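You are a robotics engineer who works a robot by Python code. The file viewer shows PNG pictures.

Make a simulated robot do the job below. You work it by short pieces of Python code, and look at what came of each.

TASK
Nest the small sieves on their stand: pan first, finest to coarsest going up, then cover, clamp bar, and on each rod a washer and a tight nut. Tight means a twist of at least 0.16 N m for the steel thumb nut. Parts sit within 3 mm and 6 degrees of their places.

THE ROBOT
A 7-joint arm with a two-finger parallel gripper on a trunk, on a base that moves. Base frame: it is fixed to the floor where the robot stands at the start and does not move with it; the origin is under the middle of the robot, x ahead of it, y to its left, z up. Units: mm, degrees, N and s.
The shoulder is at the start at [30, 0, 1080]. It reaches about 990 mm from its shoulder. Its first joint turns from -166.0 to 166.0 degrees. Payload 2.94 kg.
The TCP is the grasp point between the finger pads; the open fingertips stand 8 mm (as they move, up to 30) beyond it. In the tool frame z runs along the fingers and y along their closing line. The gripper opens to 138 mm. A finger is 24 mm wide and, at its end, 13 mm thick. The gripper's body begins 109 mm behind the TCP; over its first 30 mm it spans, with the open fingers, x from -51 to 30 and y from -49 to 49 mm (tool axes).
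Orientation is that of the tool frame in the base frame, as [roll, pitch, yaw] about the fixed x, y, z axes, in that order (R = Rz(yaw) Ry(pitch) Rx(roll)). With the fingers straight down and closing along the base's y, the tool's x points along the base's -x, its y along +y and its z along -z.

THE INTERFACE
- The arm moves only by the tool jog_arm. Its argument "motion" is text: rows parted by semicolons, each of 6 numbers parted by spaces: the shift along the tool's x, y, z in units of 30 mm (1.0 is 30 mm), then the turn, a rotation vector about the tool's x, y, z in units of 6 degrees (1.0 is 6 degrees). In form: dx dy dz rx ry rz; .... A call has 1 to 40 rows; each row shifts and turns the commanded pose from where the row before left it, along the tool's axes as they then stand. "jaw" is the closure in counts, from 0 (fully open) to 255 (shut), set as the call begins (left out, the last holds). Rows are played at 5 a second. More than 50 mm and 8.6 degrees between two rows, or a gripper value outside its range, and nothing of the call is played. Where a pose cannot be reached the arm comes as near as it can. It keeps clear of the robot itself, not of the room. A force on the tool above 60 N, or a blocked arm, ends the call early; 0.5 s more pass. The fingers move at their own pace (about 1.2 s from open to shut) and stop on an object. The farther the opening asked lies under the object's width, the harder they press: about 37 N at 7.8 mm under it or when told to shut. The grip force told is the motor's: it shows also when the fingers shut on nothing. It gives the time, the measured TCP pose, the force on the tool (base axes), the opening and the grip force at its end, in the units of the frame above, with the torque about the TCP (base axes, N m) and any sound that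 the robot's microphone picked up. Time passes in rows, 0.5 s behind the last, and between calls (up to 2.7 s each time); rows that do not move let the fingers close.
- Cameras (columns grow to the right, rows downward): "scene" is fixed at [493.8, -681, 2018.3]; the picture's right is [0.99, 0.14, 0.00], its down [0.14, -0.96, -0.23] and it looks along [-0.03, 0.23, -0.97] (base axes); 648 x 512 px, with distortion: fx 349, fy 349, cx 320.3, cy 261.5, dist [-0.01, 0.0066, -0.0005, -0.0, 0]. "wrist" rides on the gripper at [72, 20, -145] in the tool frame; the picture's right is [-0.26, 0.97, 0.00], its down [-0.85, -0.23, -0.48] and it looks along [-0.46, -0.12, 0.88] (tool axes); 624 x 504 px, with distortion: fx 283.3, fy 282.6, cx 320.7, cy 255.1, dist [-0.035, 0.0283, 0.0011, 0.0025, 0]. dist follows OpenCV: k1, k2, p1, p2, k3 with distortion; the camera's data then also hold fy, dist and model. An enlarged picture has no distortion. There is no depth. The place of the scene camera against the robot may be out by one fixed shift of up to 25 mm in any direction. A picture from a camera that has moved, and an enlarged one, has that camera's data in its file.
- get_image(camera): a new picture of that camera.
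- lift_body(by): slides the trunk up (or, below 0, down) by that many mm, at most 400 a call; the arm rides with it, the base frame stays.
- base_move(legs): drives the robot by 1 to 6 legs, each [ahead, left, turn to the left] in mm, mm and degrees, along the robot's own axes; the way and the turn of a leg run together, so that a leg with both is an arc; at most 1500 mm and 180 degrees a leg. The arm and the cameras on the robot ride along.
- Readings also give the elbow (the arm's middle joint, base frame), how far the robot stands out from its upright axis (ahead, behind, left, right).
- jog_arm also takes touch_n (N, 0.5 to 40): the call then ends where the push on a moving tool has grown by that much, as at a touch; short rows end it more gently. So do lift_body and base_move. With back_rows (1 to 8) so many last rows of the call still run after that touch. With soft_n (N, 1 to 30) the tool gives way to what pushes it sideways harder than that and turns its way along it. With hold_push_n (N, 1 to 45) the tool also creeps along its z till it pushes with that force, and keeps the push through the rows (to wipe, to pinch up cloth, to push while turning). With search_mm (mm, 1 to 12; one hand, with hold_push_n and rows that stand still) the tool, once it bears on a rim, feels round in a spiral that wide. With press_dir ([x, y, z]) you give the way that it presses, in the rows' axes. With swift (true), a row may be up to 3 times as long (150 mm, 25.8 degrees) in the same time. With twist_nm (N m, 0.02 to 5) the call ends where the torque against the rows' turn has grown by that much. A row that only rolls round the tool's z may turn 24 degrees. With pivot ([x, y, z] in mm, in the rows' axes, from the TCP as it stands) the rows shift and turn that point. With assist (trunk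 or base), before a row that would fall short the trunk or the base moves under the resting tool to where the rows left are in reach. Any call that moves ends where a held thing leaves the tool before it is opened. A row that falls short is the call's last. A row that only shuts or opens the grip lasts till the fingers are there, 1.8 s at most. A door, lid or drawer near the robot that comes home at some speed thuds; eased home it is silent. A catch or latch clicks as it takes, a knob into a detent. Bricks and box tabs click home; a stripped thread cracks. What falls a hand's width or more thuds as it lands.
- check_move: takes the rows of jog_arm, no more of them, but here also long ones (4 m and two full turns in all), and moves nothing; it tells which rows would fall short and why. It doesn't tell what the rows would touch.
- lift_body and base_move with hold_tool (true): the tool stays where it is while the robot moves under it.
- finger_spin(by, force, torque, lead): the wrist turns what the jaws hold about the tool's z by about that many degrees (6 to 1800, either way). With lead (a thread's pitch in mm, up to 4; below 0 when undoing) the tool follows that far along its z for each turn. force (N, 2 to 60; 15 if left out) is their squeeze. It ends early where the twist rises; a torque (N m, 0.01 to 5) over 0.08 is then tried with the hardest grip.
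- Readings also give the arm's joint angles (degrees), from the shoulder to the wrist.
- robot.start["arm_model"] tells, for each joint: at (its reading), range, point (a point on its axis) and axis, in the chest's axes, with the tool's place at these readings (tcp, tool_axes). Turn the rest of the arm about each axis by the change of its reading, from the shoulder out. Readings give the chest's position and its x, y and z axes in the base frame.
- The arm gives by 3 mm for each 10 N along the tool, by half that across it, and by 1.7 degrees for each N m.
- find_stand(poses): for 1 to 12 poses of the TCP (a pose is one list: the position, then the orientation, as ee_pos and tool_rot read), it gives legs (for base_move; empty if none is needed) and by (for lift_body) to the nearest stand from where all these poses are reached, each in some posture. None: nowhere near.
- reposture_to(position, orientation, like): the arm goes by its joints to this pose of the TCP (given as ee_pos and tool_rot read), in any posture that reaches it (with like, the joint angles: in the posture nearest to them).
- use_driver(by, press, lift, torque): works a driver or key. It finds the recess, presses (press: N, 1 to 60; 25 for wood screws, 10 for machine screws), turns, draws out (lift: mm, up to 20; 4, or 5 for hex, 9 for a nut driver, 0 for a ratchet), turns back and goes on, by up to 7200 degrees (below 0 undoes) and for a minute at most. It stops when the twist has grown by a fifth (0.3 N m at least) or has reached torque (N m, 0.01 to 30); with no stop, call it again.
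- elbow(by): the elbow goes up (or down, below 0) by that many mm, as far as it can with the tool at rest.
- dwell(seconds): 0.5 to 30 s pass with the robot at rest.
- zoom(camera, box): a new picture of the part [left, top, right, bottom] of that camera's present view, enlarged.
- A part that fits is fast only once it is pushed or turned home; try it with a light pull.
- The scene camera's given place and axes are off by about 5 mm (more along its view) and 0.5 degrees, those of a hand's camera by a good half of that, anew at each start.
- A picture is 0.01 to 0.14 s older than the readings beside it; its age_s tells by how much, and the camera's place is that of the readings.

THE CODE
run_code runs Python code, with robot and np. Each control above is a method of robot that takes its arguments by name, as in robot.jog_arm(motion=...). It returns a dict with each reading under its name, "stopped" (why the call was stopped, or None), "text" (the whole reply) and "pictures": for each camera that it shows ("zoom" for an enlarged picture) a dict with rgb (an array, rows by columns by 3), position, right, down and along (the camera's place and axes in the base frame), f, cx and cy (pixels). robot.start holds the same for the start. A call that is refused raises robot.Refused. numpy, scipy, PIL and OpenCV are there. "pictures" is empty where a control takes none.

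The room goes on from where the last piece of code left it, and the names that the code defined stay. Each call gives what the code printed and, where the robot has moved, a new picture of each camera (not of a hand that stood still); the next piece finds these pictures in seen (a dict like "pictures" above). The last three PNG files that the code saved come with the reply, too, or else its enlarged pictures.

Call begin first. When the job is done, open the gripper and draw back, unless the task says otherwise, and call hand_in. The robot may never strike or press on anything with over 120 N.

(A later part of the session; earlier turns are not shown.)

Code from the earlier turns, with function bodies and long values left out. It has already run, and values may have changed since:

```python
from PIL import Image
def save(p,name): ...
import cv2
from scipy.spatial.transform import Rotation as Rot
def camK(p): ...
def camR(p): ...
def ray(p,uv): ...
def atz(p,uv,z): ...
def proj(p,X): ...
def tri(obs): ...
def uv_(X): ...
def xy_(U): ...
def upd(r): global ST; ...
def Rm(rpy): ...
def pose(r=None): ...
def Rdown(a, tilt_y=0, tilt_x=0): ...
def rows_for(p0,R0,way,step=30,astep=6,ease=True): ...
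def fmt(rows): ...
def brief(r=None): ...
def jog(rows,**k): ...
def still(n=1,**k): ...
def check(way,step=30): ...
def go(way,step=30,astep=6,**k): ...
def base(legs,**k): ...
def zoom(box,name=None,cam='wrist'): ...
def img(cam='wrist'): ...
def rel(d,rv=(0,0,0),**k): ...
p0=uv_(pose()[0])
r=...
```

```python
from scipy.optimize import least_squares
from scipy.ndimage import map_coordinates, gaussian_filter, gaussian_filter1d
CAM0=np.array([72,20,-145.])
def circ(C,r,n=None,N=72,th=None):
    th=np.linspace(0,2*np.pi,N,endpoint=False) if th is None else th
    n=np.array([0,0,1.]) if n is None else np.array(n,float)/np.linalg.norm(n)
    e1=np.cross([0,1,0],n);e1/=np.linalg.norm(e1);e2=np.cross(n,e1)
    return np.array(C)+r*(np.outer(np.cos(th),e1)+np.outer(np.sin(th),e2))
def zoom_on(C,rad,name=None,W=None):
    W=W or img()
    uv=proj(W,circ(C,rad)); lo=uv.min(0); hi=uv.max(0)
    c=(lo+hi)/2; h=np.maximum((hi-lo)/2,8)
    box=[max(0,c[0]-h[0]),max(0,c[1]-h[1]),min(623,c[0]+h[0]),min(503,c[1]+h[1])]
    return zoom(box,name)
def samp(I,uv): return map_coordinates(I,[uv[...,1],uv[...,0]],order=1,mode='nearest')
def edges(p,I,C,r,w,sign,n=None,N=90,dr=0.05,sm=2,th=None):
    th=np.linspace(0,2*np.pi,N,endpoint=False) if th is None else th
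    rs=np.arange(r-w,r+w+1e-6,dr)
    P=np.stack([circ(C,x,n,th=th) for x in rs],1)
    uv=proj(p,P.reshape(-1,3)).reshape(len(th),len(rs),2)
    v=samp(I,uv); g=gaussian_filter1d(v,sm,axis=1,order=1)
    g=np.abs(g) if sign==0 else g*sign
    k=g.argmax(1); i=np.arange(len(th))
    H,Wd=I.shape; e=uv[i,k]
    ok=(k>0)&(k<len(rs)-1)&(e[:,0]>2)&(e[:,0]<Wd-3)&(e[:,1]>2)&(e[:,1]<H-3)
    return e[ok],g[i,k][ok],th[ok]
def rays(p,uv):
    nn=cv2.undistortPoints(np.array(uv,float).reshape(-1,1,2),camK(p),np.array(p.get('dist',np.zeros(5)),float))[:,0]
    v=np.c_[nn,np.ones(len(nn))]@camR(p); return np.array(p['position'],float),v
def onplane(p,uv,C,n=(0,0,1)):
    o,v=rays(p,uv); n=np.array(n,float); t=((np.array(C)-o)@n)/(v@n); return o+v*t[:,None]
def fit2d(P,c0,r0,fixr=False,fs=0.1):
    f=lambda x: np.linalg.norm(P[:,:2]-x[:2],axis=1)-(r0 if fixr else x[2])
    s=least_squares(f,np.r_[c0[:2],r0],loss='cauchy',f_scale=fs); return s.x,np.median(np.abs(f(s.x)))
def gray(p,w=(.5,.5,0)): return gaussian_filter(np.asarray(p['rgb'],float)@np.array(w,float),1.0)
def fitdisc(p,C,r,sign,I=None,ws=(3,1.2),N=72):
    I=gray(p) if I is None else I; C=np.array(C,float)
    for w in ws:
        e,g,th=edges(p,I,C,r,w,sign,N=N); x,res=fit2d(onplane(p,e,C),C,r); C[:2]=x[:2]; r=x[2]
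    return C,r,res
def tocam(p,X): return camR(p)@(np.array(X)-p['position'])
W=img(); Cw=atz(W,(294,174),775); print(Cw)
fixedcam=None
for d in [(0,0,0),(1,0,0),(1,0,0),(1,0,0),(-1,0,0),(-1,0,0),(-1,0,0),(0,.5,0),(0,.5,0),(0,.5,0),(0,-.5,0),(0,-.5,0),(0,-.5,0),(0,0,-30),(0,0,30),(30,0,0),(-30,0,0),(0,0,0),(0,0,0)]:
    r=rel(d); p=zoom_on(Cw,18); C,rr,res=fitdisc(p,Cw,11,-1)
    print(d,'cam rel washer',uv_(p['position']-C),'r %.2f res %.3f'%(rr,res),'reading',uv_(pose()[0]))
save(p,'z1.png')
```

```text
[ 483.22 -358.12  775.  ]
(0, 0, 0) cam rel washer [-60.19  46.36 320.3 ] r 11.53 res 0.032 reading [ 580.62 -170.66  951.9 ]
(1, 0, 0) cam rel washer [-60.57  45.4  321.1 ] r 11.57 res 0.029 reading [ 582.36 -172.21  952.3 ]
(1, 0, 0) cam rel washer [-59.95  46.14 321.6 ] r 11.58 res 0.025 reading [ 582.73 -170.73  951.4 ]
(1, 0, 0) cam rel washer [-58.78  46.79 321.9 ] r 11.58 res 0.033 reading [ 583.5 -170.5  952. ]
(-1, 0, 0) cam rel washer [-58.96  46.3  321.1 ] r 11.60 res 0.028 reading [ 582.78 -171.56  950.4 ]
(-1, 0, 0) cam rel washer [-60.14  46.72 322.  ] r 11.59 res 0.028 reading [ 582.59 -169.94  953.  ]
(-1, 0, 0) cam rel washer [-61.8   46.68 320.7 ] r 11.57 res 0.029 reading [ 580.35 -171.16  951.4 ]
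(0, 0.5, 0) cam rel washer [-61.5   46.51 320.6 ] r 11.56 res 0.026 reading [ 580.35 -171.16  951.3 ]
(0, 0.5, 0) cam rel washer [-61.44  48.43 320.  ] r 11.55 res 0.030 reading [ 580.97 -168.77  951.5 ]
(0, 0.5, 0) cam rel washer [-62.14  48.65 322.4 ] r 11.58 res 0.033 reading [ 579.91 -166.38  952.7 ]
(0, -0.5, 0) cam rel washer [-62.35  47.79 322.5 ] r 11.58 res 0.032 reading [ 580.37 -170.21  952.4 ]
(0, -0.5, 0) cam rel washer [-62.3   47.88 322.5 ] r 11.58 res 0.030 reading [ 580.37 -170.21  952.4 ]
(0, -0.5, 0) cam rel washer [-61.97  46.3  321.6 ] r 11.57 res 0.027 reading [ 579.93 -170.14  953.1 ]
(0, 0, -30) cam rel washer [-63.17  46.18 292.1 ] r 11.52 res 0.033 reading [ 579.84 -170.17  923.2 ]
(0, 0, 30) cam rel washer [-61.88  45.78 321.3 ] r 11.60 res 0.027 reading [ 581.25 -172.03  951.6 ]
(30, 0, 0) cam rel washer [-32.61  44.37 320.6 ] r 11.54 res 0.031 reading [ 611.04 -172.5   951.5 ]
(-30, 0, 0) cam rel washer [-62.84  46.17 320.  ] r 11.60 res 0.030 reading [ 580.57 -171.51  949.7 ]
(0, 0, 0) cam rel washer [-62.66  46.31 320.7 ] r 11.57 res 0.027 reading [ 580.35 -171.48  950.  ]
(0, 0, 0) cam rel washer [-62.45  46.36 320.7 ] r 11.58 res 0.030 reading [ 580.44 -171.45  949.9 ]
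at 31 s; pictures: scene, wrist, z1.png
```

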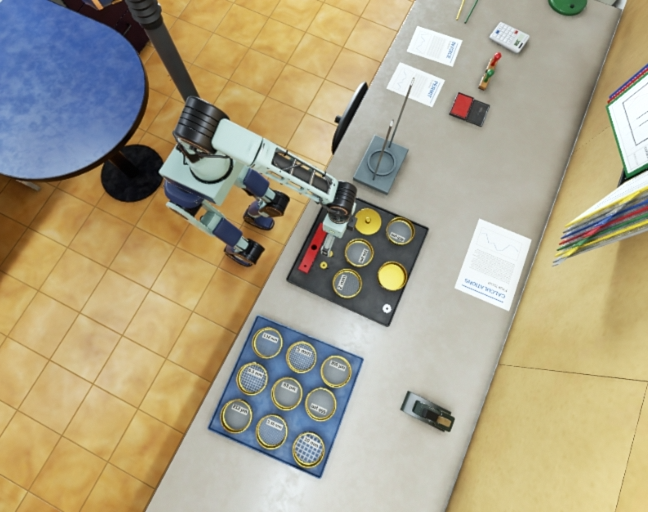

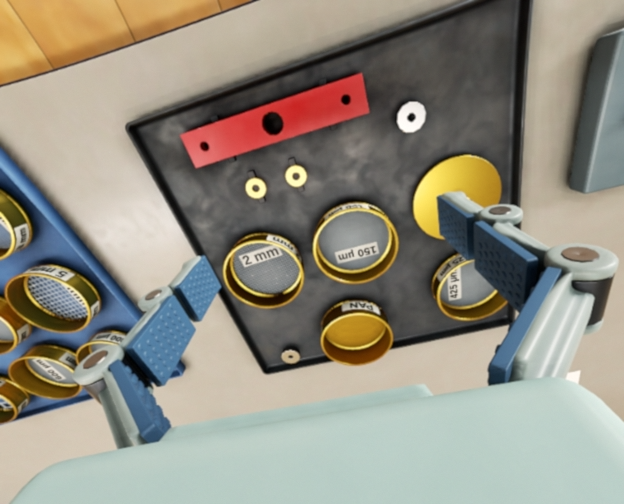

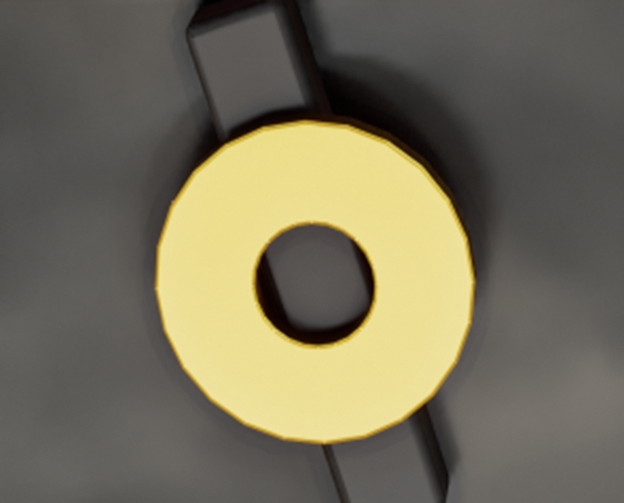

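```python
W=img()
FE={'w1':[atz(W,(256,187),775),11.55,-1,(.5,.5,0)],'w2':[atz(W,(295,175),775),11.55,-1,(.5,.5,0)],
    'h1':[atz(W,(204.5,146),784),4.8,1,(1,0,0)],'h2':[atz(W,(346,99),784),4.8,1,(1,0,0)],'hc':[atz(W,(273,123),784),11,1,(1,0,0)],
    'n1':[atz(W,(411,117),779),14.5,-1,(.33,.33,.33)]}
def meas_feats(upd_=False):
    W=img(); out={}
    for k,(C,r,sg,w) in FE.items():
        c=proj(W,C)[0]
        if not(20<c[0]<604 and 20<c[1]<400): continue
        try:
            p=zoom_on(C,r+8,W=W); C2,r2,res=fitdisc(p,C,r,sg,I=gray(p,w),ws=(4,2,1))
        except Exception as e: continue
        if res<0.15 and abs(r2-r)<1.0:
            out[k]=(tocam(p,C2)/tocam(p,C2)[2],r2/tocam(p,C2)[2],res)
            if upd_: FE[k][0]=C2;FE[k][1]=r2
    return dict(W={a:b for a,b in W.items() if a!='rgb'},pose=pose(),f=out)
v=meas_feats(True); print({k:(FE[k][0],FE[k][1],v['f'][k][2]) for k in v['f']})
VIEWS=[v]
for (u,vv,z,a) in [(560,-190,900,180),(620,-140,880,180),(540,-140,880,225),(540,-130,900,270),(520,-200,870,270),(500,-140,880,315),(560,-140,950,240),(560,-230,880,135),(540,-260,900,90),(520,-200,870,90),(490,-230,880,45),(560,-200,960,120)]:
    r=go([(xy_([u,vv,z]),Rdown(a))],step=35,astep=8); still(2); v=meas_feats(); VIEWS.append(v); print(brief(),list(v['f']))
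```

```text
{'w1': (array([ 471.36, -405.88,  775.  ]), np.float64(11.607038312992087), np.float64(0.03335546108340015)), 'w2': (array([ 484.87, -359.04,  775.  ]), np.float64(11.589017025760706), np.float64(0.03576708702531306)), 'h1': (array([ 406.28, -420.41,  784.  ]), np.float64(4.7696943588305905), np.float64(0.02254452827288933)), 'h2': (array([ 448.34, -274.98,  784.  ]), np.float64(4.289426781285235), np.float64(0.0788743215047103)), 'hc': (array([ 427.47, -347.36,  784.  ]), np.float64(11.063485834475866), np.float64(0.0415803389085978))}
uvz [ 560.02 -188.28  902.2 ] a 180.1 zax [ 0. -0.] F [-0.18 -0.06  0.27] T [-0.01 -0.03 -0.04] w 138.0 gf 0.1 stop None ['w1', 'w2', 'h1', 'h2', 'hc']
uvz [ 619.44 -141.29  877.9 ] a 180.1 zax [ 0. -0.] F [0.69 0.47 0.03] T [-0.03  0.   -0.02] w 138.0 gf 0.0 stop None ['w1', 'w2', 'h1', 'h2', 'hc', 'n1']
uvz [ 539.85 -139.99  882.1 ] a 224.6 zax [-0.21 -0.21] F [-0.01  0.01 -0.43] T [0.02 0.02 0.  ] w 138.0 gf 0.0 stop None ['w1', 'w2', 'h1', 'hc', 'n1']
uvz [ 540.04 -130.51  901.  ] a 270.1 zax [0.1 0.3] F [-0.24 -0.11 -0.37] T [-0.02  0.04  0.03] w 138.0 gf 0.0 stop None ['w1', 'w2', 'hc', 'n1']
uvz [ 520.62 -198.98  867.7 ] a 270.1 zax [-0.2 -0.2] F [-0.39  0.02  0.05] T [-0.05  0.02  0.03] w 138.0 gf 0.1 stop None ['w1', 'w2', 'h1', 'h2', 'hc']
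uvz [ 498.75 -140.86  881.3 ] a 314.8 zax [0.14 0.14] F [-0.35 -0.03  0.  ] T [-0.01  0.01 -0.02] w 138.0 gf 0.1 stop None ['w2', 'h2', 'hc', 'n1']
uvz [ 561.19 -138.9   951.5 ] a 240.1 zax [-0.12  0.19] F [-0.21 -0.5  -0.06] T [-0.02  0.03 -0.01] w 138.0 gf 0.1 stop None ['w1', 'w2', 'h1', 'h2', 'hc', 'n1']
uvz [ 560.44 -230.99  880.3 ] a 135.0 zax [ 0.07 -0.07] F [ 0.12 -0.1   0.12] T [0.03 0.01 0.01] w 138.0 gf 0.0 stop None ['w1', 'w2', 'h1', 'h2', 'hc']
uvz [ 538.06 -259.33  899.9 ] a 90.2 zax [ 0.1 -0.2] F [ 0.27 -0.04 -0.02] T [-0.02 -0.03  0.01] w 138.0 gf 0.1 stop None ['w1', 'w2', 'h1', 'hc']
uvz [ 518.31 -200.64  869.8 ] a 90.1 zax [ 0.  -0.1] F [-0.02  0.21 -0.03] T [-0.02  0.    0.  ] w 138.0 gf 0.2 stop None ['w1', 'w2', 'h2', 'hc']
uvz [ 493.26 -228.14  880.2 ] a 44.8 zax [-0.07  0.5 ] F [-0.01 -0.07  0.16] T [-0.03 -0.03  0.01] w 138.0 gf 0.0 stop None ['w1', 'w2', 'h1', 'h2', 'hc', 'n1']
uvz [ 558.15 -199.76  960.1 ] a 119.5 zax [-0.12 -0.19] F [ 0.23  0.19 -0.02] T [-0.03  0.    0.03] w 138.0 gf 0.1 stop None ['w1', 'w2', 'h1', 'h2', 'hc', 'n1']
at 58 s; pictures: scene, wrist, 226_zoom.png, 227_zoom.png, 228_zoom.png
```

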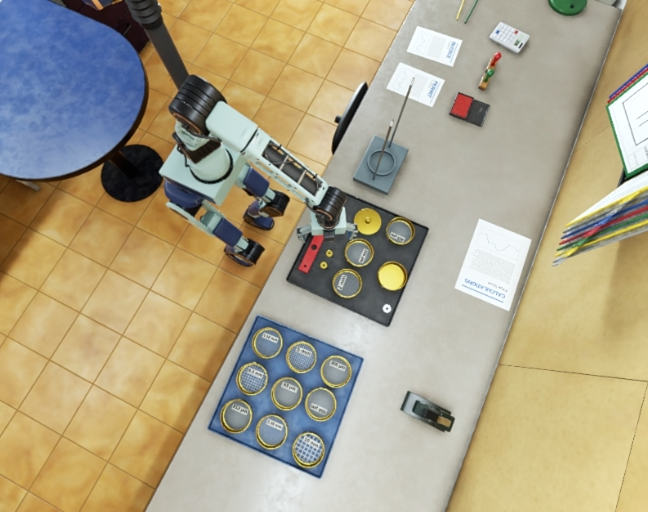

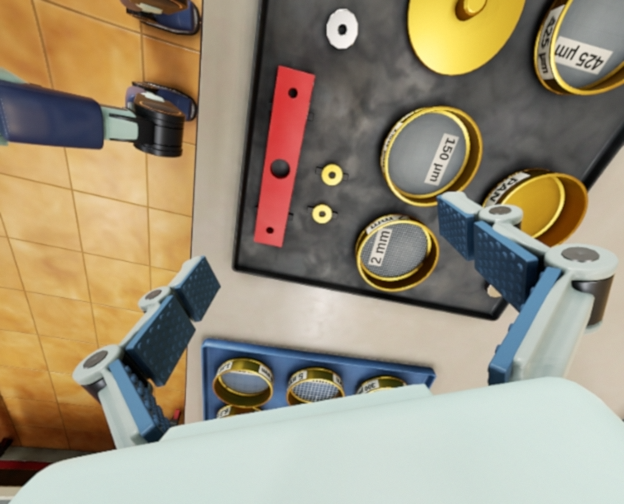

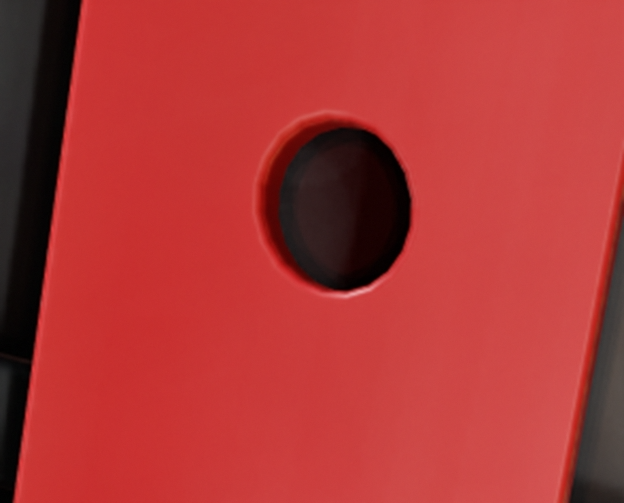

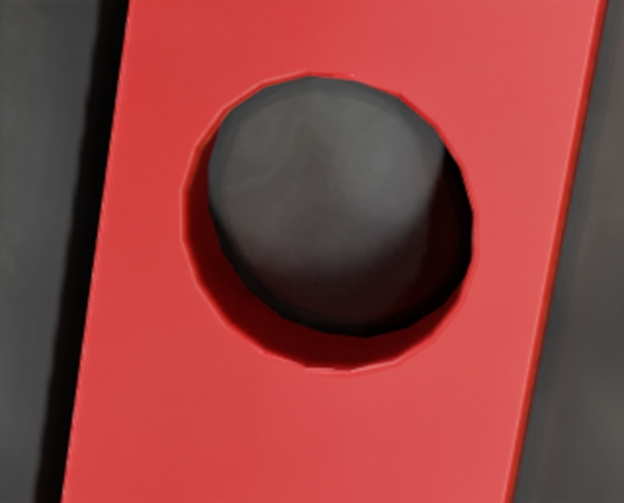

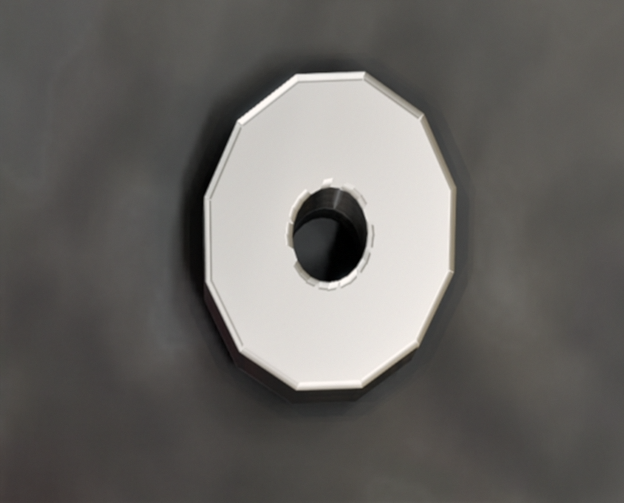

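```python
for v in VIEWS[:3]:
    p,R=v['pose']; print(R.T@(v['W']['position']-p), (camR(v['W'])@R).ravel())
RC0=np.mean([camR(v['W'])@v['pose'][1] for v in VIEWS],0); U_,_,V_=np.linalg.svd(RC0); RC0=U_@V_
TC0=np.mean([v['pose'][1].T@(v['W']['position']-v['pose'][0]) for v in VIEWS],0); print(TC0)
keys=['w1','w2','n1','h1','h2','hc']; sig=dict(w1=.1,w2=.1,n1=.3,h1=.7,h2=.7,hc=.7)
nV=len(VIEWS)
def resid(x,show=False):
    dt=x[:3]; dR=Rot.from_rotvec(np.radians(x[3:6])).as_matrix(); F=x[6:24].reshape(6,3); E=x[24:].reshape(nV,6); rr=x[-0:]
    out=[dt/3,x[3:6]/0.4]; rad={k:[] for k in keys}
    for i,v in enumerate(VIEWS):
        Rc=camR(v['W']); Rt=Rc.T@RC0   # tool axes implied
        pos=v['W']['position']+Rt@dt+E[i,:3]
        Rc2=RC0@dR@Rt.T@Rot.from_rotvec(np.radians(E[i,3:])).as_matrix()
        out+= [E[i,:3]/0.8,E[i,3:]/0.1]
        for j,k in enumerate(keys):
            if k in v['f']:
                c=Rc2@(F[j]-pos); e=(c[:2]/c[2]-v['f'][k][0][:2])*c[2]; out.append(e/sig[k]); rad[k].append(v['f'][k][1]*c[2])
                if show: print(i,k,e,'r %.2f'%rad[k][-1],end=' | ')
        if show: print('\n   E',E[i])
    for k in ('w1','w2'): out.append((np.array(rad[k])-np.mean(rad[k]))/0.04)
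    return np.concatenate(out)
x0=np.r_[np.zeros(6),np.concatenate([FE[k][0] for k in keys]),np.zeros(nV*6)]
s=least_squares(resid,x0,loss='soft_l1'); resid(s.x,True)
cov=np.linalg.inv(s.jac.T@s.jac); print(s.x[:6],np.sqrt(np.diag(cov))[:6]); print([uv_(f) for f in s.x[6:24].reshape(6,3)])
```

```text
[  73.19   19.32 -145.8 ] [-0.26  0.97  0.   -0.85 -0.23 -0.48 -0.46 -0.13  0.88]
[  72.05   19.04 -144.3 ] [-0.26  0.97  0.   -0.85 -0.23 -0.48 -0.46 -0.13  0.88]
[  71.39   18.94 -145.3 ] [-0.26  0.96  0.   -0.85 -0.23 -0.48 -0.46 -0.13  0.88]
[  71.97   19.63 -144.18]
0 w1 [0.01 0.  ] r 11.89 | 0 w2 [-0.01 -0.01] r 11.88 | 0 h1 [0.12 0.04] r 4.89 | 0 h2 [0.33 0.15] r 4.41 | 0 hc [0.04 0.05] r 11.35 | 
   E [ 0.64  0.29 -0.44 -0.04  0.04 -0.01]
1 w1 [-0.02  0.02] r 11.87 | 1 w2 [ 0.02 -0.02] r 11.89 | 1 h1 [-0.06 -0.05] r 4.88 | 1 h2 [-0.    0.06] r 4.88 | 1 hc [ 0.06 -0.05] r 11.33 | 
   E [ 0.43  0.35  0.04 -0.02  0.03 -0.02]
2 w1 [0.   0.04] r 11.85 | 2 w2 [ 0.01 -0.04] r 11.88 | 2 n1 [-0.01 -0.02] r 14.57 | 2 h1 [-0.13 -0.03] r 4.87 | 2 h2 [-0.12 -0.02] r 4.81 | 2 hc [-0.03 -0.04] r 11.37 | 
   E [-0.19  0.67  0.25 -0.02 -0.02 -0.04]
3 w1 [-0.   -0.01] r 11.90 | 3 w2 [-0.   -0.01] r 11.90 | 3 n1 [0.03 0.02] r 14.55 | 3 h1 [-0.07 -0.02] r 4.88 | 3 hc [-0.03 -0.02] r 11.36 | 
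   E [-0.64 -0.67 -1.01  0.02 -0.06  0.02]
4 w1 [-0.01  0.  ] r 11.88 | 4 w2 [-0.  0.] r 11.88 | 4 n1 [ 0.03 -0.16] r 14.59 | 4 hc [-0.09  0.04] r 11.32 | 
   E [ 0.35 -1.02 -0.57  0.08  0.02 -0.02]
5 w1 [-0.02  0.  ] r 11.88 | 5 w2 [0.01 0.01] r 11.85 | 5 h1 [ 0.04 -0.03] r 4.83 | 5 h2 [-0.04 -0.13] r 4.90 | 5 hc [ 0.06 -0.04] r 11.42 | 
   E [ 0.34  0.65  0.41 -0.04  0.03 -0.02]
6 w2 [-0.01 -0.  ] r 11.88 | 6 n1 [-0.    0.01] r 14.61 | 6 h2 [ 0.   -0.07] r 4.90 | 6 hc [-0.02  0.03] r 11.38 | 
   E [ 0.51  0.01 -0.04 -0.    0.03  0.  ]
7 w1 [-0.   -0.03] r 11.88 | 7 w2 [0.   0.01] r 11.88 | 7 n1 [0.04 0.21] r 14.49 | 7 h1 [ 0.02 -0.04] r 4.86 | 7 h2 [-0.01 -0.07] r 4.87 | 7 hc [ 0.1  -0.03] r 11.34 | 
   E [-0.91  0.24  0.5  -0.04 -0.05  0.05]
8 w1 [-0.01  0.01] r 11.87 | 8 w2 [ 0. -0.] r 11.89 | 8 h1 [0.04 0.  ] r 4.88 | 8 h2 [ 0.21 -1.02] r 3.99 | 8 hc [-0.01  0.04] r 11.36 | 
   E [-0.39 -0.12  0.42  0.02 -0.02  0.02]
9 w1 [-0.01 -0.01] r 11.86 | 9 w2 [0.01 0.02] r 11.86 | 9 h1 [ 0.03 -0.1 ] r 4.90 | 9 hc [-0.02  0.03] r 11.38 | 
   E [ 0.02 -0.86  0.24  0.05  0.    0.01]
10 w1 [-0.03 -0.02] r 11.84 | 10 w2 [0.02 0.01] r 11.88 | 10 h2 [0.09 0.25] r 4.80 | 10 hc [0.05 0.04] r 11.39 | 
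   E [-0.11 -0.02  0.04 -0.   -0.01  0.01]
11 w1 [-0.02  0.  ] r 11.87 | 11 w2 [ 0.01 -0.01] r 11.88 | 11 n1 [-0.01  0.11] r 14.60 | 11 h1 [-0.02 -0.14] r 4.90 | 11 h2 [0.16 0.11] r 4.90 | 11 hc [ 0.06 -0.01] r 11.41 | 
   E [-0.15  0.21 -0.67 -0.01 -0.01 -0.03]
12 w1 [-0.01 -0.01] r 11.85 | 12 w2 [-0.    0.01] r 11.85 | 12 n1 [0.12 0.04] r 14.53 | 12 h1 [-0.01 -0.01] r 4.87 | 12 h2 [-0.04  0.1 ] r 4.78 | 12 hc [ 0.04 -0.  ] r 11.36 | 
   E [-0.08 -0.19  0.34  0.02 -0.01  0.05]
[-0.09 -0.58  0.04  0.35  0.08 -0.16] [0.78 0.84 3.   0.16 0.15 0.35]
[array([ 573.27, -247.64,  766.28]), array([ 572.42, -197.8 ,  766.2 ]), array([545.17, -63.65, 770.21]), array([ 514.02, -281.54,  774.98]), array([ 511.42, -126.2 ,  775.19]), array([ 512.69, -203.78,  774.98])]
at 58 s; pictures: none, as the robot has not moved
```

```python
CAL_dt=s.x[:3].copy(); CAL_dR=Rot.from_rotvec(np.radians(s.x[3:6])).as_matrix()
def fix(p):
    if 'tool' in p: return p
    q=dict(p); Rc=camR(p); U_,_,V_=np.linalg.svd(Rc); Rc=U_@V_; Rt=Rc.T@RC0
    q['tool']=(np.array(p['position'])-Rt@TC0,Rt)
    q['position']=np.array(p['position'])+Rt@CAL_dt
    q['right'],q['down'],q['along']=RC0@CAL_dR@Rt.T
    return q
def zoom(box,name=None,cam='wrist'):
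    p=robot.zoom(camera=cam,box=[float(b) for b in box])['pictures']['zoom']
    if cam=='wrist': p=fix(p)
    if name: save(p,name)
    return p
def img(cam='wrist'):
    p=robot.get_image(camera=cam)['pictures'][cam]
    return fix(p) if cam=='wrist' else p
def totool(p,X): return (np.array(X)-p['tool'][0])@p['tool'][1]
def fromtool(p,X): return p['tool'][0]+np.array(X,float)@p['tool'][1].T
Rh=Rdown(150,tilt_y=-90); print(uv_(Rh[:,2]),uv_(Rh[:,0]))
way=[(xy_([560,-300,1050]),Rdown(150)),(xy_([640,-480,1250]),Rh)]
print(check(way))
```

```text
[ 0.87 -0.5  -0.  ] [-0.  0. -1.]
every row is in reach
at 58 s; pictures: scene, wrist
```

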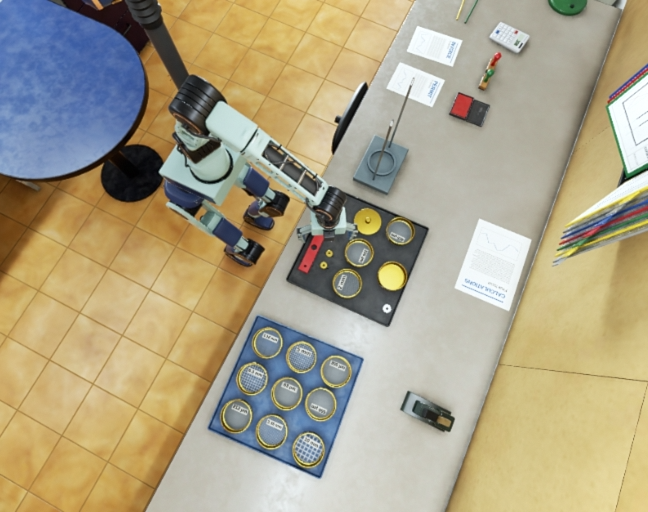

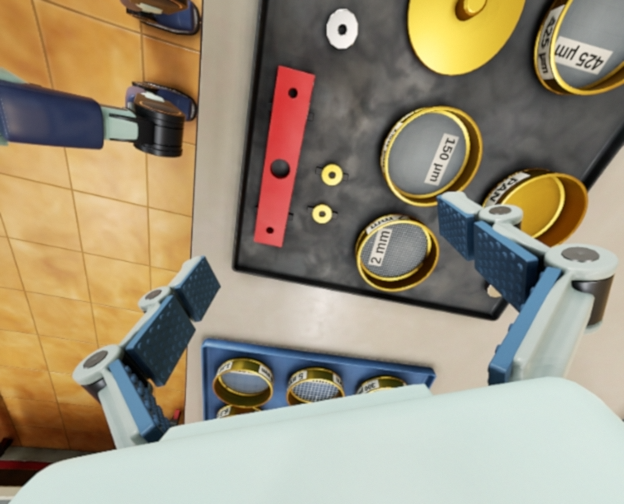

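```python
r=go(way,step=35); still(2); print(brief(),r['joint angles'])
def rect(p,O,ex,ey,xr,yr,s=3,grid=10,lab=True):
    xs=np.arange(xr[0],xr[1],1/s); ys=np.arange(yr[0],yr[1],1/s)
    X,Y=np.meshgrid(xs,ys); P=np.array(O)+X[...,None]*np.array(ex)+Y[...,None]*np.array(ey)
    c=(P-p['position'])@camR(p).T
    if 'dist' in p: uv=proj(p,P.reshape(-1,3)).reshape(*X.shape,2)
    else: uv=c[...,:2]/c[...,2:]*p['f']+[p['cx'],p['cy']]
    im=cv2.remap(np.asarray(p['rgb']).astype(np.uint8),uv[...,0].astype(np.float32),uv[...,1].astype(np.float32),cv2.INTER_LINEAR)
    if grid:
        ov=im.copy()
        for g in np.arange(np.ceil(xr[0]/grid)*grid,xr[1],grid):
            i=int(round((g-xr[0])*s)); cv2.line(ov,(i,0),(i,im.shape[0]),(255,0,255) if g==0 else (255,255,255),1)
        for g in np.arange(np.ceil(yr[0]/grid)*grid,yr[1],grid):
            i=int(round((g-yr[0])*s)); cv2.line(ov,(0,i),(im.shape[1],i),(255,0,255) if g==0 else (255,255,255),1)
        im=cv2.addWeighted(im,0.7,ov,0.3,0)
        if lab:
            for g in np.arange(np.ceil(xr[0]/grid/2)*grid*2,xr[1],grid*2): cv2.putText(im,'%g'%g,(int((g-xr[0])*s)-8,10),0,0.35,(255,0,0),1)
            for g in np.arange(np.ceil(yr[0]/grid/2)*grid*2,yr[1],grid*2): cv2.putText(im,'%g'%g,(0,int((g-yr[0])*s)+3),0,0.35,(255,0,0),1)
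    return im
def hand_pic(ax=1,zr=(-220,50),yr=(-110,110),s=2.5):
    p,R=pose(); Sx=img('scene'); uv=proj(Sx,[p+R[:,2]*z+R[:,ax]*y for z in zr for y in yr])
    z=zoom([*uv.min(0),*uv.max(0)],cam='scene'); return rect(z,p,R[:,2],R[:,ax],zr,yr,s=s)
ims=[];JW={}
for j in (0,60,180,215,255):
    r=still(6,jaw=j); JW[j]=r['gripper_width']; ims.append(hand_pic())
    if j==215: save(img(),'z3.png')
print(JW)
Image.fromarray(np.vstack(ims[:2])).save('z1.png'); Image.fromarray(np.vstack([ims[2],ims[4]])).save('z2.png')
```

```text
uvz [ 642.08 -481.34 1250.  ] a 301.9 zax [ 49.87 -28.21] F [-0.26  0.19 -0.1 ] T [ 0.03  0.01 -0.02] w 138.0 gf 0.0 stop None [6.2, 9.5, -30.8, 118.6, -11.5, -38.1, 13.9]
{0: 138.0, 60: 106.0, 180: 40.4, 215: 21.4, 255: 0.0}
at 73 s; pictures: scene, wrist, z3.png, z1.png, z2.png
```

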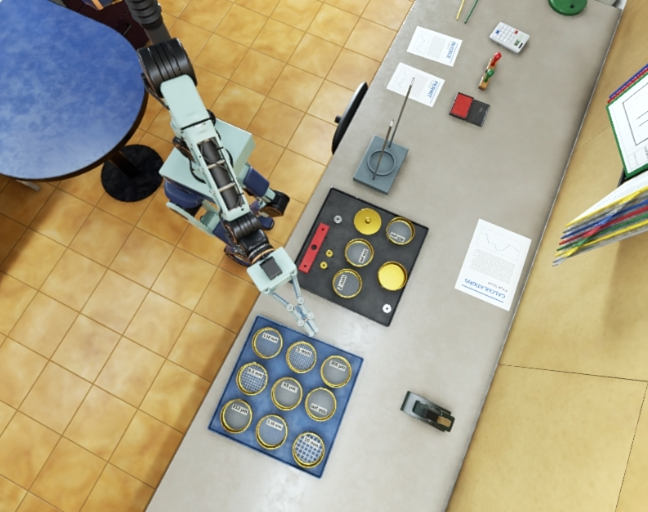

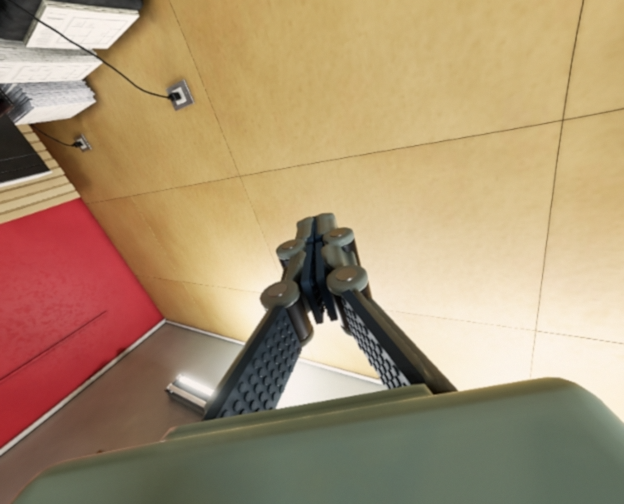

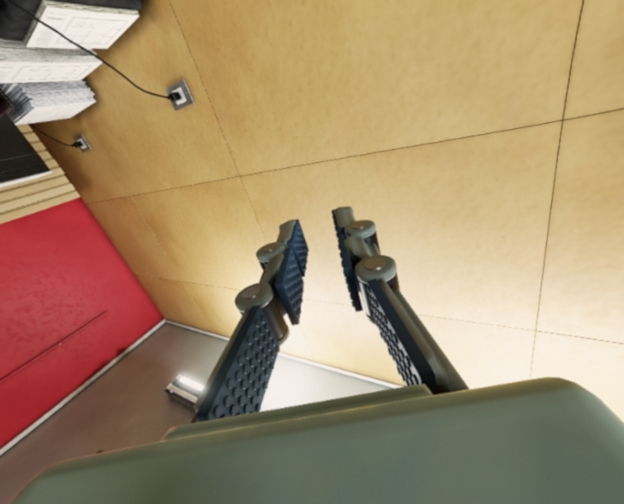

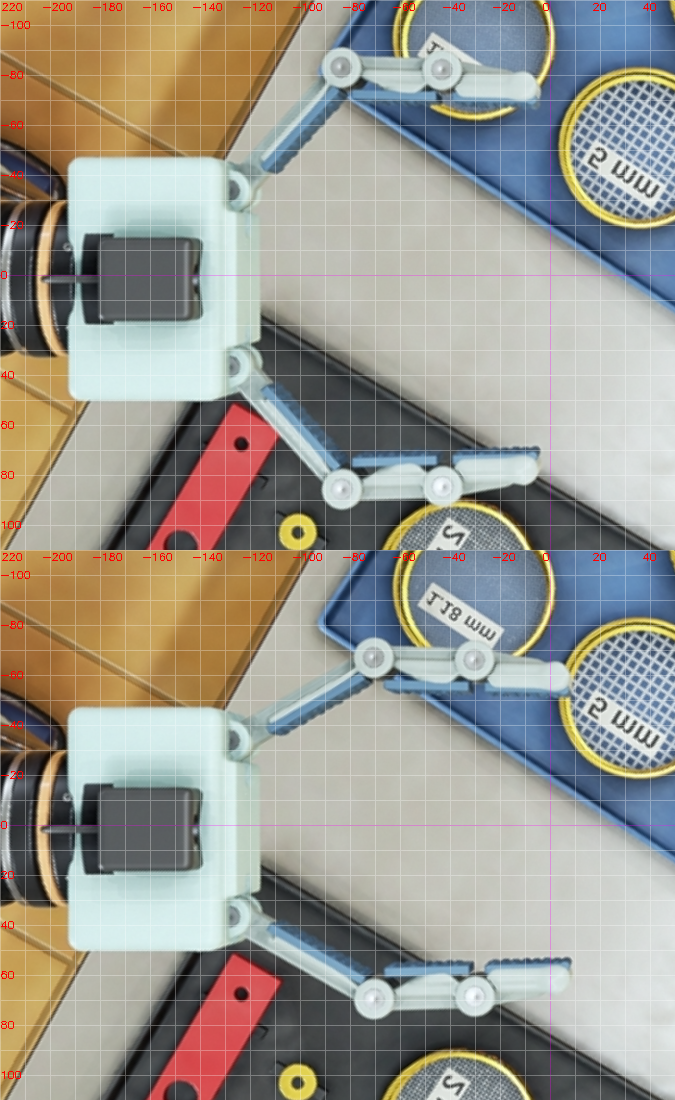

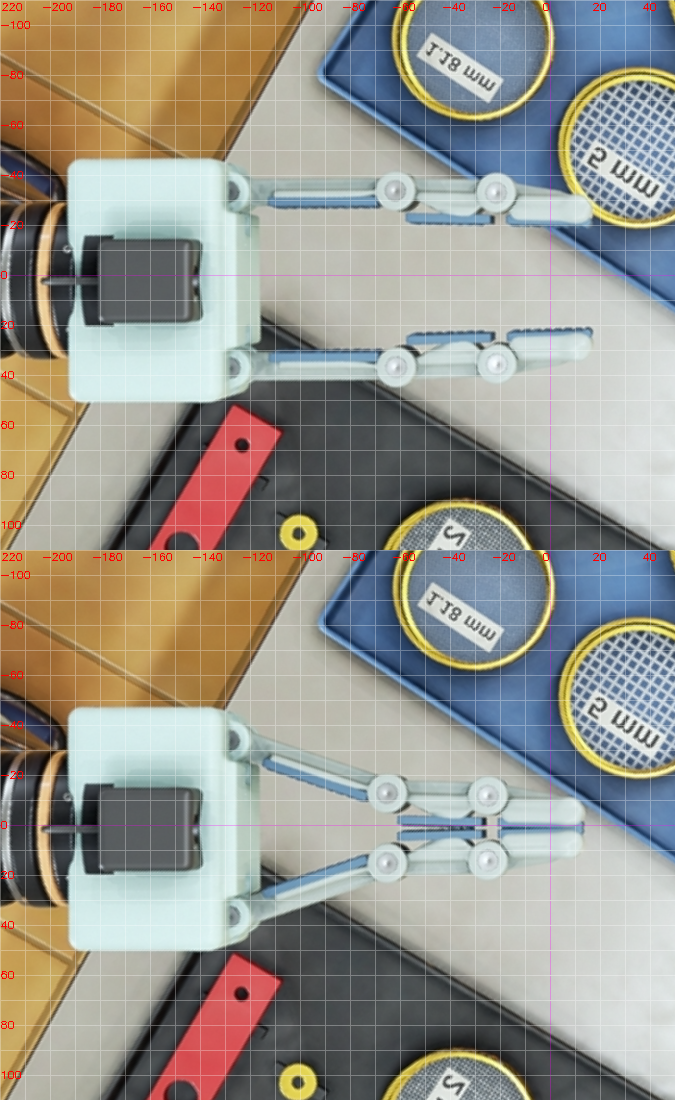

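```python
Rh2=Rh@Rot.from_euler('z',90,degrees=True).as_matrix()
r=go([(xy_([640,-480,1250]),Rh2)],astep=8,jaw=200); still(2); print(brief(),r['joint angles'])
Image.fromarray(hand_pic(ax=0,zr=(-340,50),yr=(-120,120),s=2.2)).save('z1.png')
```

```text
uvz [ 639.34 -477.58 1248.1 ] a 59.8 zax [ 49.52 -28.82] F [ 0.04 -0.09  0.2 ] T [-0.01  0.01  0.  ] w 29.9 gf 0.0 stop None [16.9, 8.0, -18.0, 119.5, -7.1, -37.8, 98.4]
at 77 s; pictures: scene, wrist, z1.png
```

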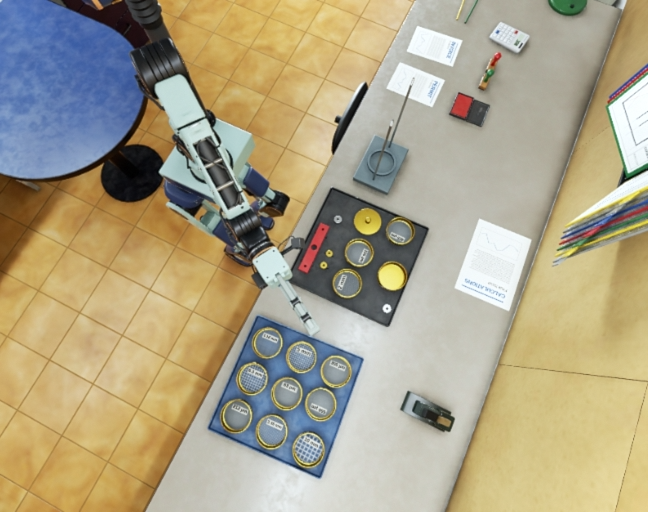

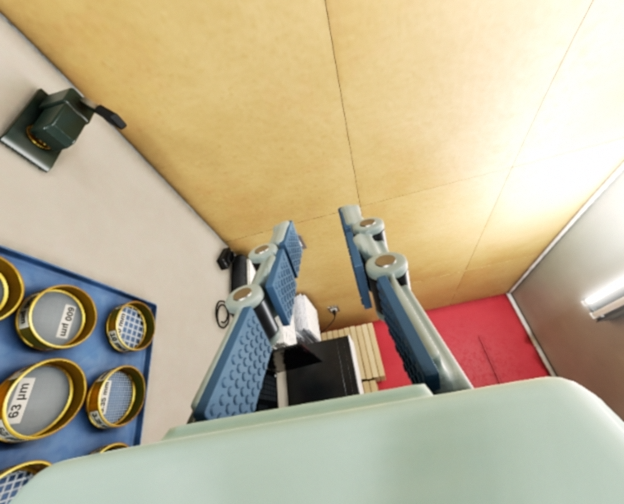

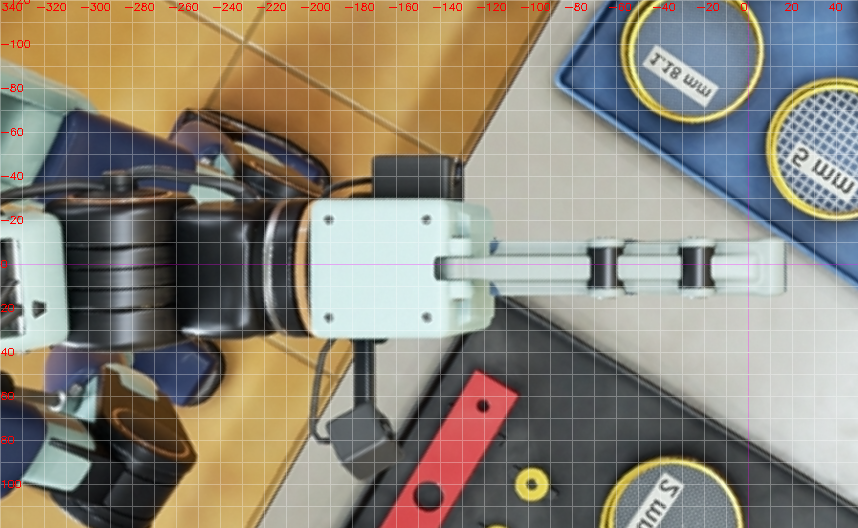

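```python
r=go([(xy_([640,-480,1250]),Rh),(xy_([560,-250,1050]),Rdown(180))],step=35,astep=8,jaw=0); print(brief(),r['joint angles'])
for u in (740,760,780,790,800):
    print(u,check([(xy_([u,-130,810]),Rdown(233))]))
r=go([(xy_([560,40,930]),Rdown(250))],step=30,astep=8); still(2); print(brief(),r['joint angles'])
```

```text
uvz [ 560.52 -252.75 1051.9 ] a 180.0 zax [-0.3 -0.1] F [-0.09  0.29  0.3 ] T [-0.01  0.02  0.01] w 138.0 gf 0.0 stop None [-115.3, -40.0, -102.6, 91.0, -39.4, 81.5, 16.2]
740 every row is in reach
760 every row is in reach
780 every row is in reach
790 every row is in reach
800 would fall short: row 1 (row 1: joint 1, 2 at its end (1 is at the shoulder); short by 17.0 mm and 2.0 degrees; another posture of the arm reaches the last pose; with assist the robot looks for a place from which the rows are in reach)
uvz [559.1   42.69 931.7 ] a 250.0 zax [-0.06  0.13] F [ 0.09 -0.17 -0.15] T [-0.02  0.02 -0.02] w 138.0 gf 0.0 stop None [-151.8, -55.2, -103.5, 97.8, -55.9, 74.5, -9.4]
at 87 s; pictures: scene, wrist
```

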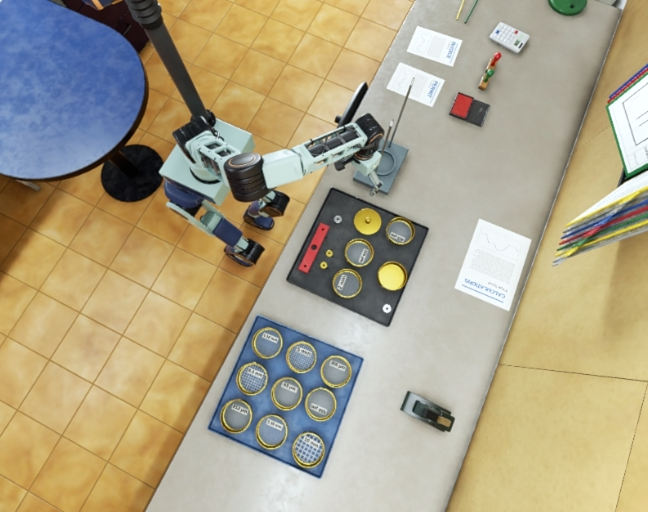

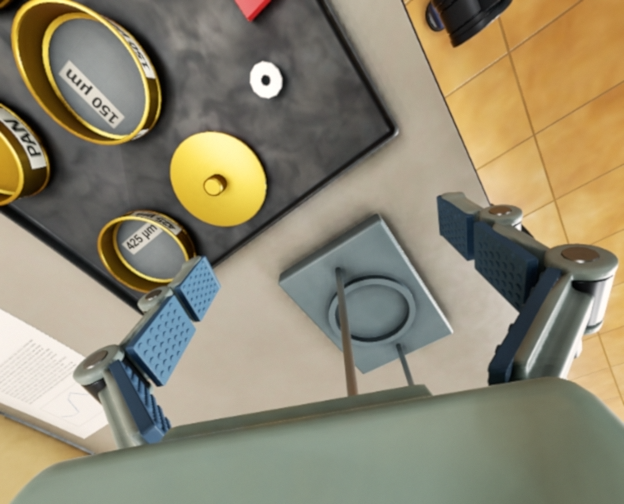

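```python
st1=zoom([270,205,465,385],'z1.png'); cv1=zoom([160,120,280,235],'z2.png')
r=go([(xy_([540,-200,1000]),Rdown(233))],step=30,astep=8); print(brief(),r['joint angles'],uv_(r['elbow']))
r=upd(robot.reposture_to(position=list(xy_([540,-200,1000])),orientation=list(Rot.from_matrix(Rdown(233)).as_euler('xyz',degrees=True)),like=[8,22,0,100,0,58,-60]))
print(brief(),r['joint angles'],uv_(r['elbow']))
```

```text
uvz [ 541.7  -201.74  999.8 ] a 232.9 zax [0.54 0.22] F [-0.83 -0.36  0.  ] T [ 0.03 -0.01 -0.03] w 138.0 gf 0.1 stop None [-114.3, -49.1, -93.1, 102.6, -50.2, 79.0, -21.1] [ 228.03 -364.9  1313.4 ]
uvz [ 540.74 -200.36 1000.4 ] a 233.0 zax [-0.02  0.14] F [ 0.43 -2.06  0.7 ] T [0.01 0.   0.  ] w 138.0 gf 0.0 stop None [10.8, 17.0, 2.1, 102.4, -0.6, 60.6, -61.4] [ 219.78 -152.12 1415.9 ]
at 94 s; pictures: scene, wrist, z1.png, z2.png
```

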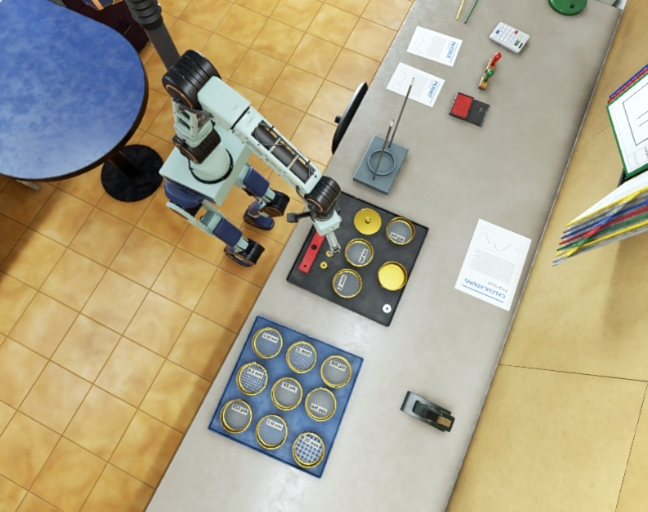

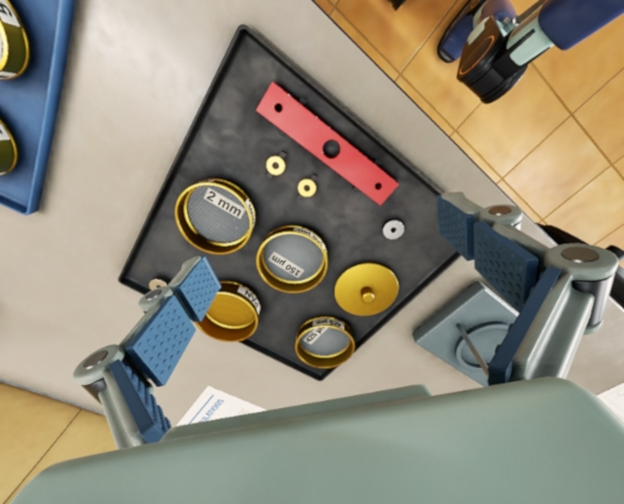

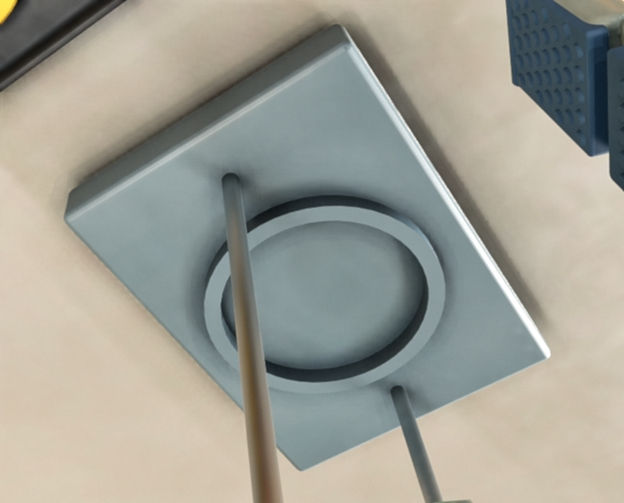

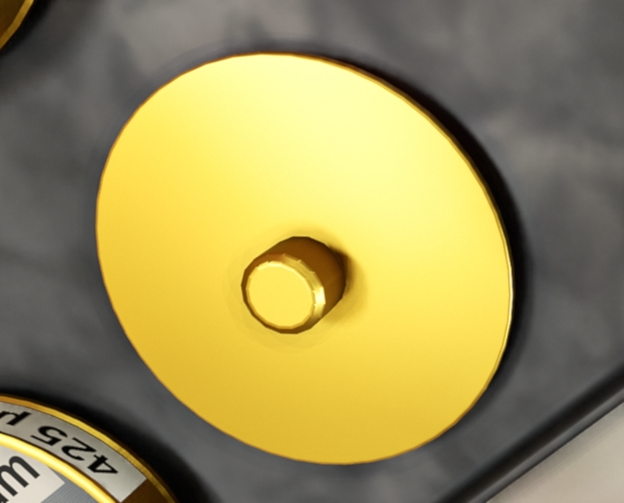

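```python
W=img(); C150=atz(W,(291,262),790); Cpan=atz(W,(228,316),790); print(uv_(C150),uv_(Cpan))
SV=[];PV=[]
for i,(u,vv,z,a) in enumerate([(660,-150,880,180),(660,-130,860,270),(660,-150,860,90),(560,-150,850,180)]):
    r=go([(xy_([u,vv,z]),Rdown(a))],step=35,astep=8); still(2); W=img()
    SV.append(zoom_on(C150-[0,0,10],72,W=W)); PV.append(zoom_on(Cpan-[0,0,10],72,W=W)); print(brief())
Image.fromarray(np.vstack([np.hstack([SV[0]['rgb'],SV[1]['rgb']]),np.hstack([SV[2]['rgb'],SV[3]['rgb']])])).save('z1.png')
```

```text
[ 668.07 -155.16  790.  ] [ 813.28 -178.91  790.  ]
uvz [ 656.49 -148.6   878.3 ] a 180.1 zax [-0.   0.1] F [-0.02 -0.29  0.15] T [0. 0. 0.] w 138.0 gf 0.0 stop None
uvz [ 663.94 -131.83  861.5 ] a 269.7 zax [-0.1 -0.4] F [-0.23  0.23  0.14] T [ 0.    0.03 -0.03] w 138.0 gf 0.0 stop None
uvz [ 659.04 -150.74  859.4 ] a 90.4 zax [0.3 0.3] F [0.05 0.27 0.24] T [-0.01  0.01 -0.03] w 138.0 gf 0.1 stop None
uvz [ 559.8  -150.23  849.9 ] a 180.0 zax [-0.2  0. ] F [ 0.43 -0.16  0.36] T [-0.01 -0.01  0.01] w 138.0 gf 0.2 stop None
at 109 s; pictures: scene, wrist, z1.png
```

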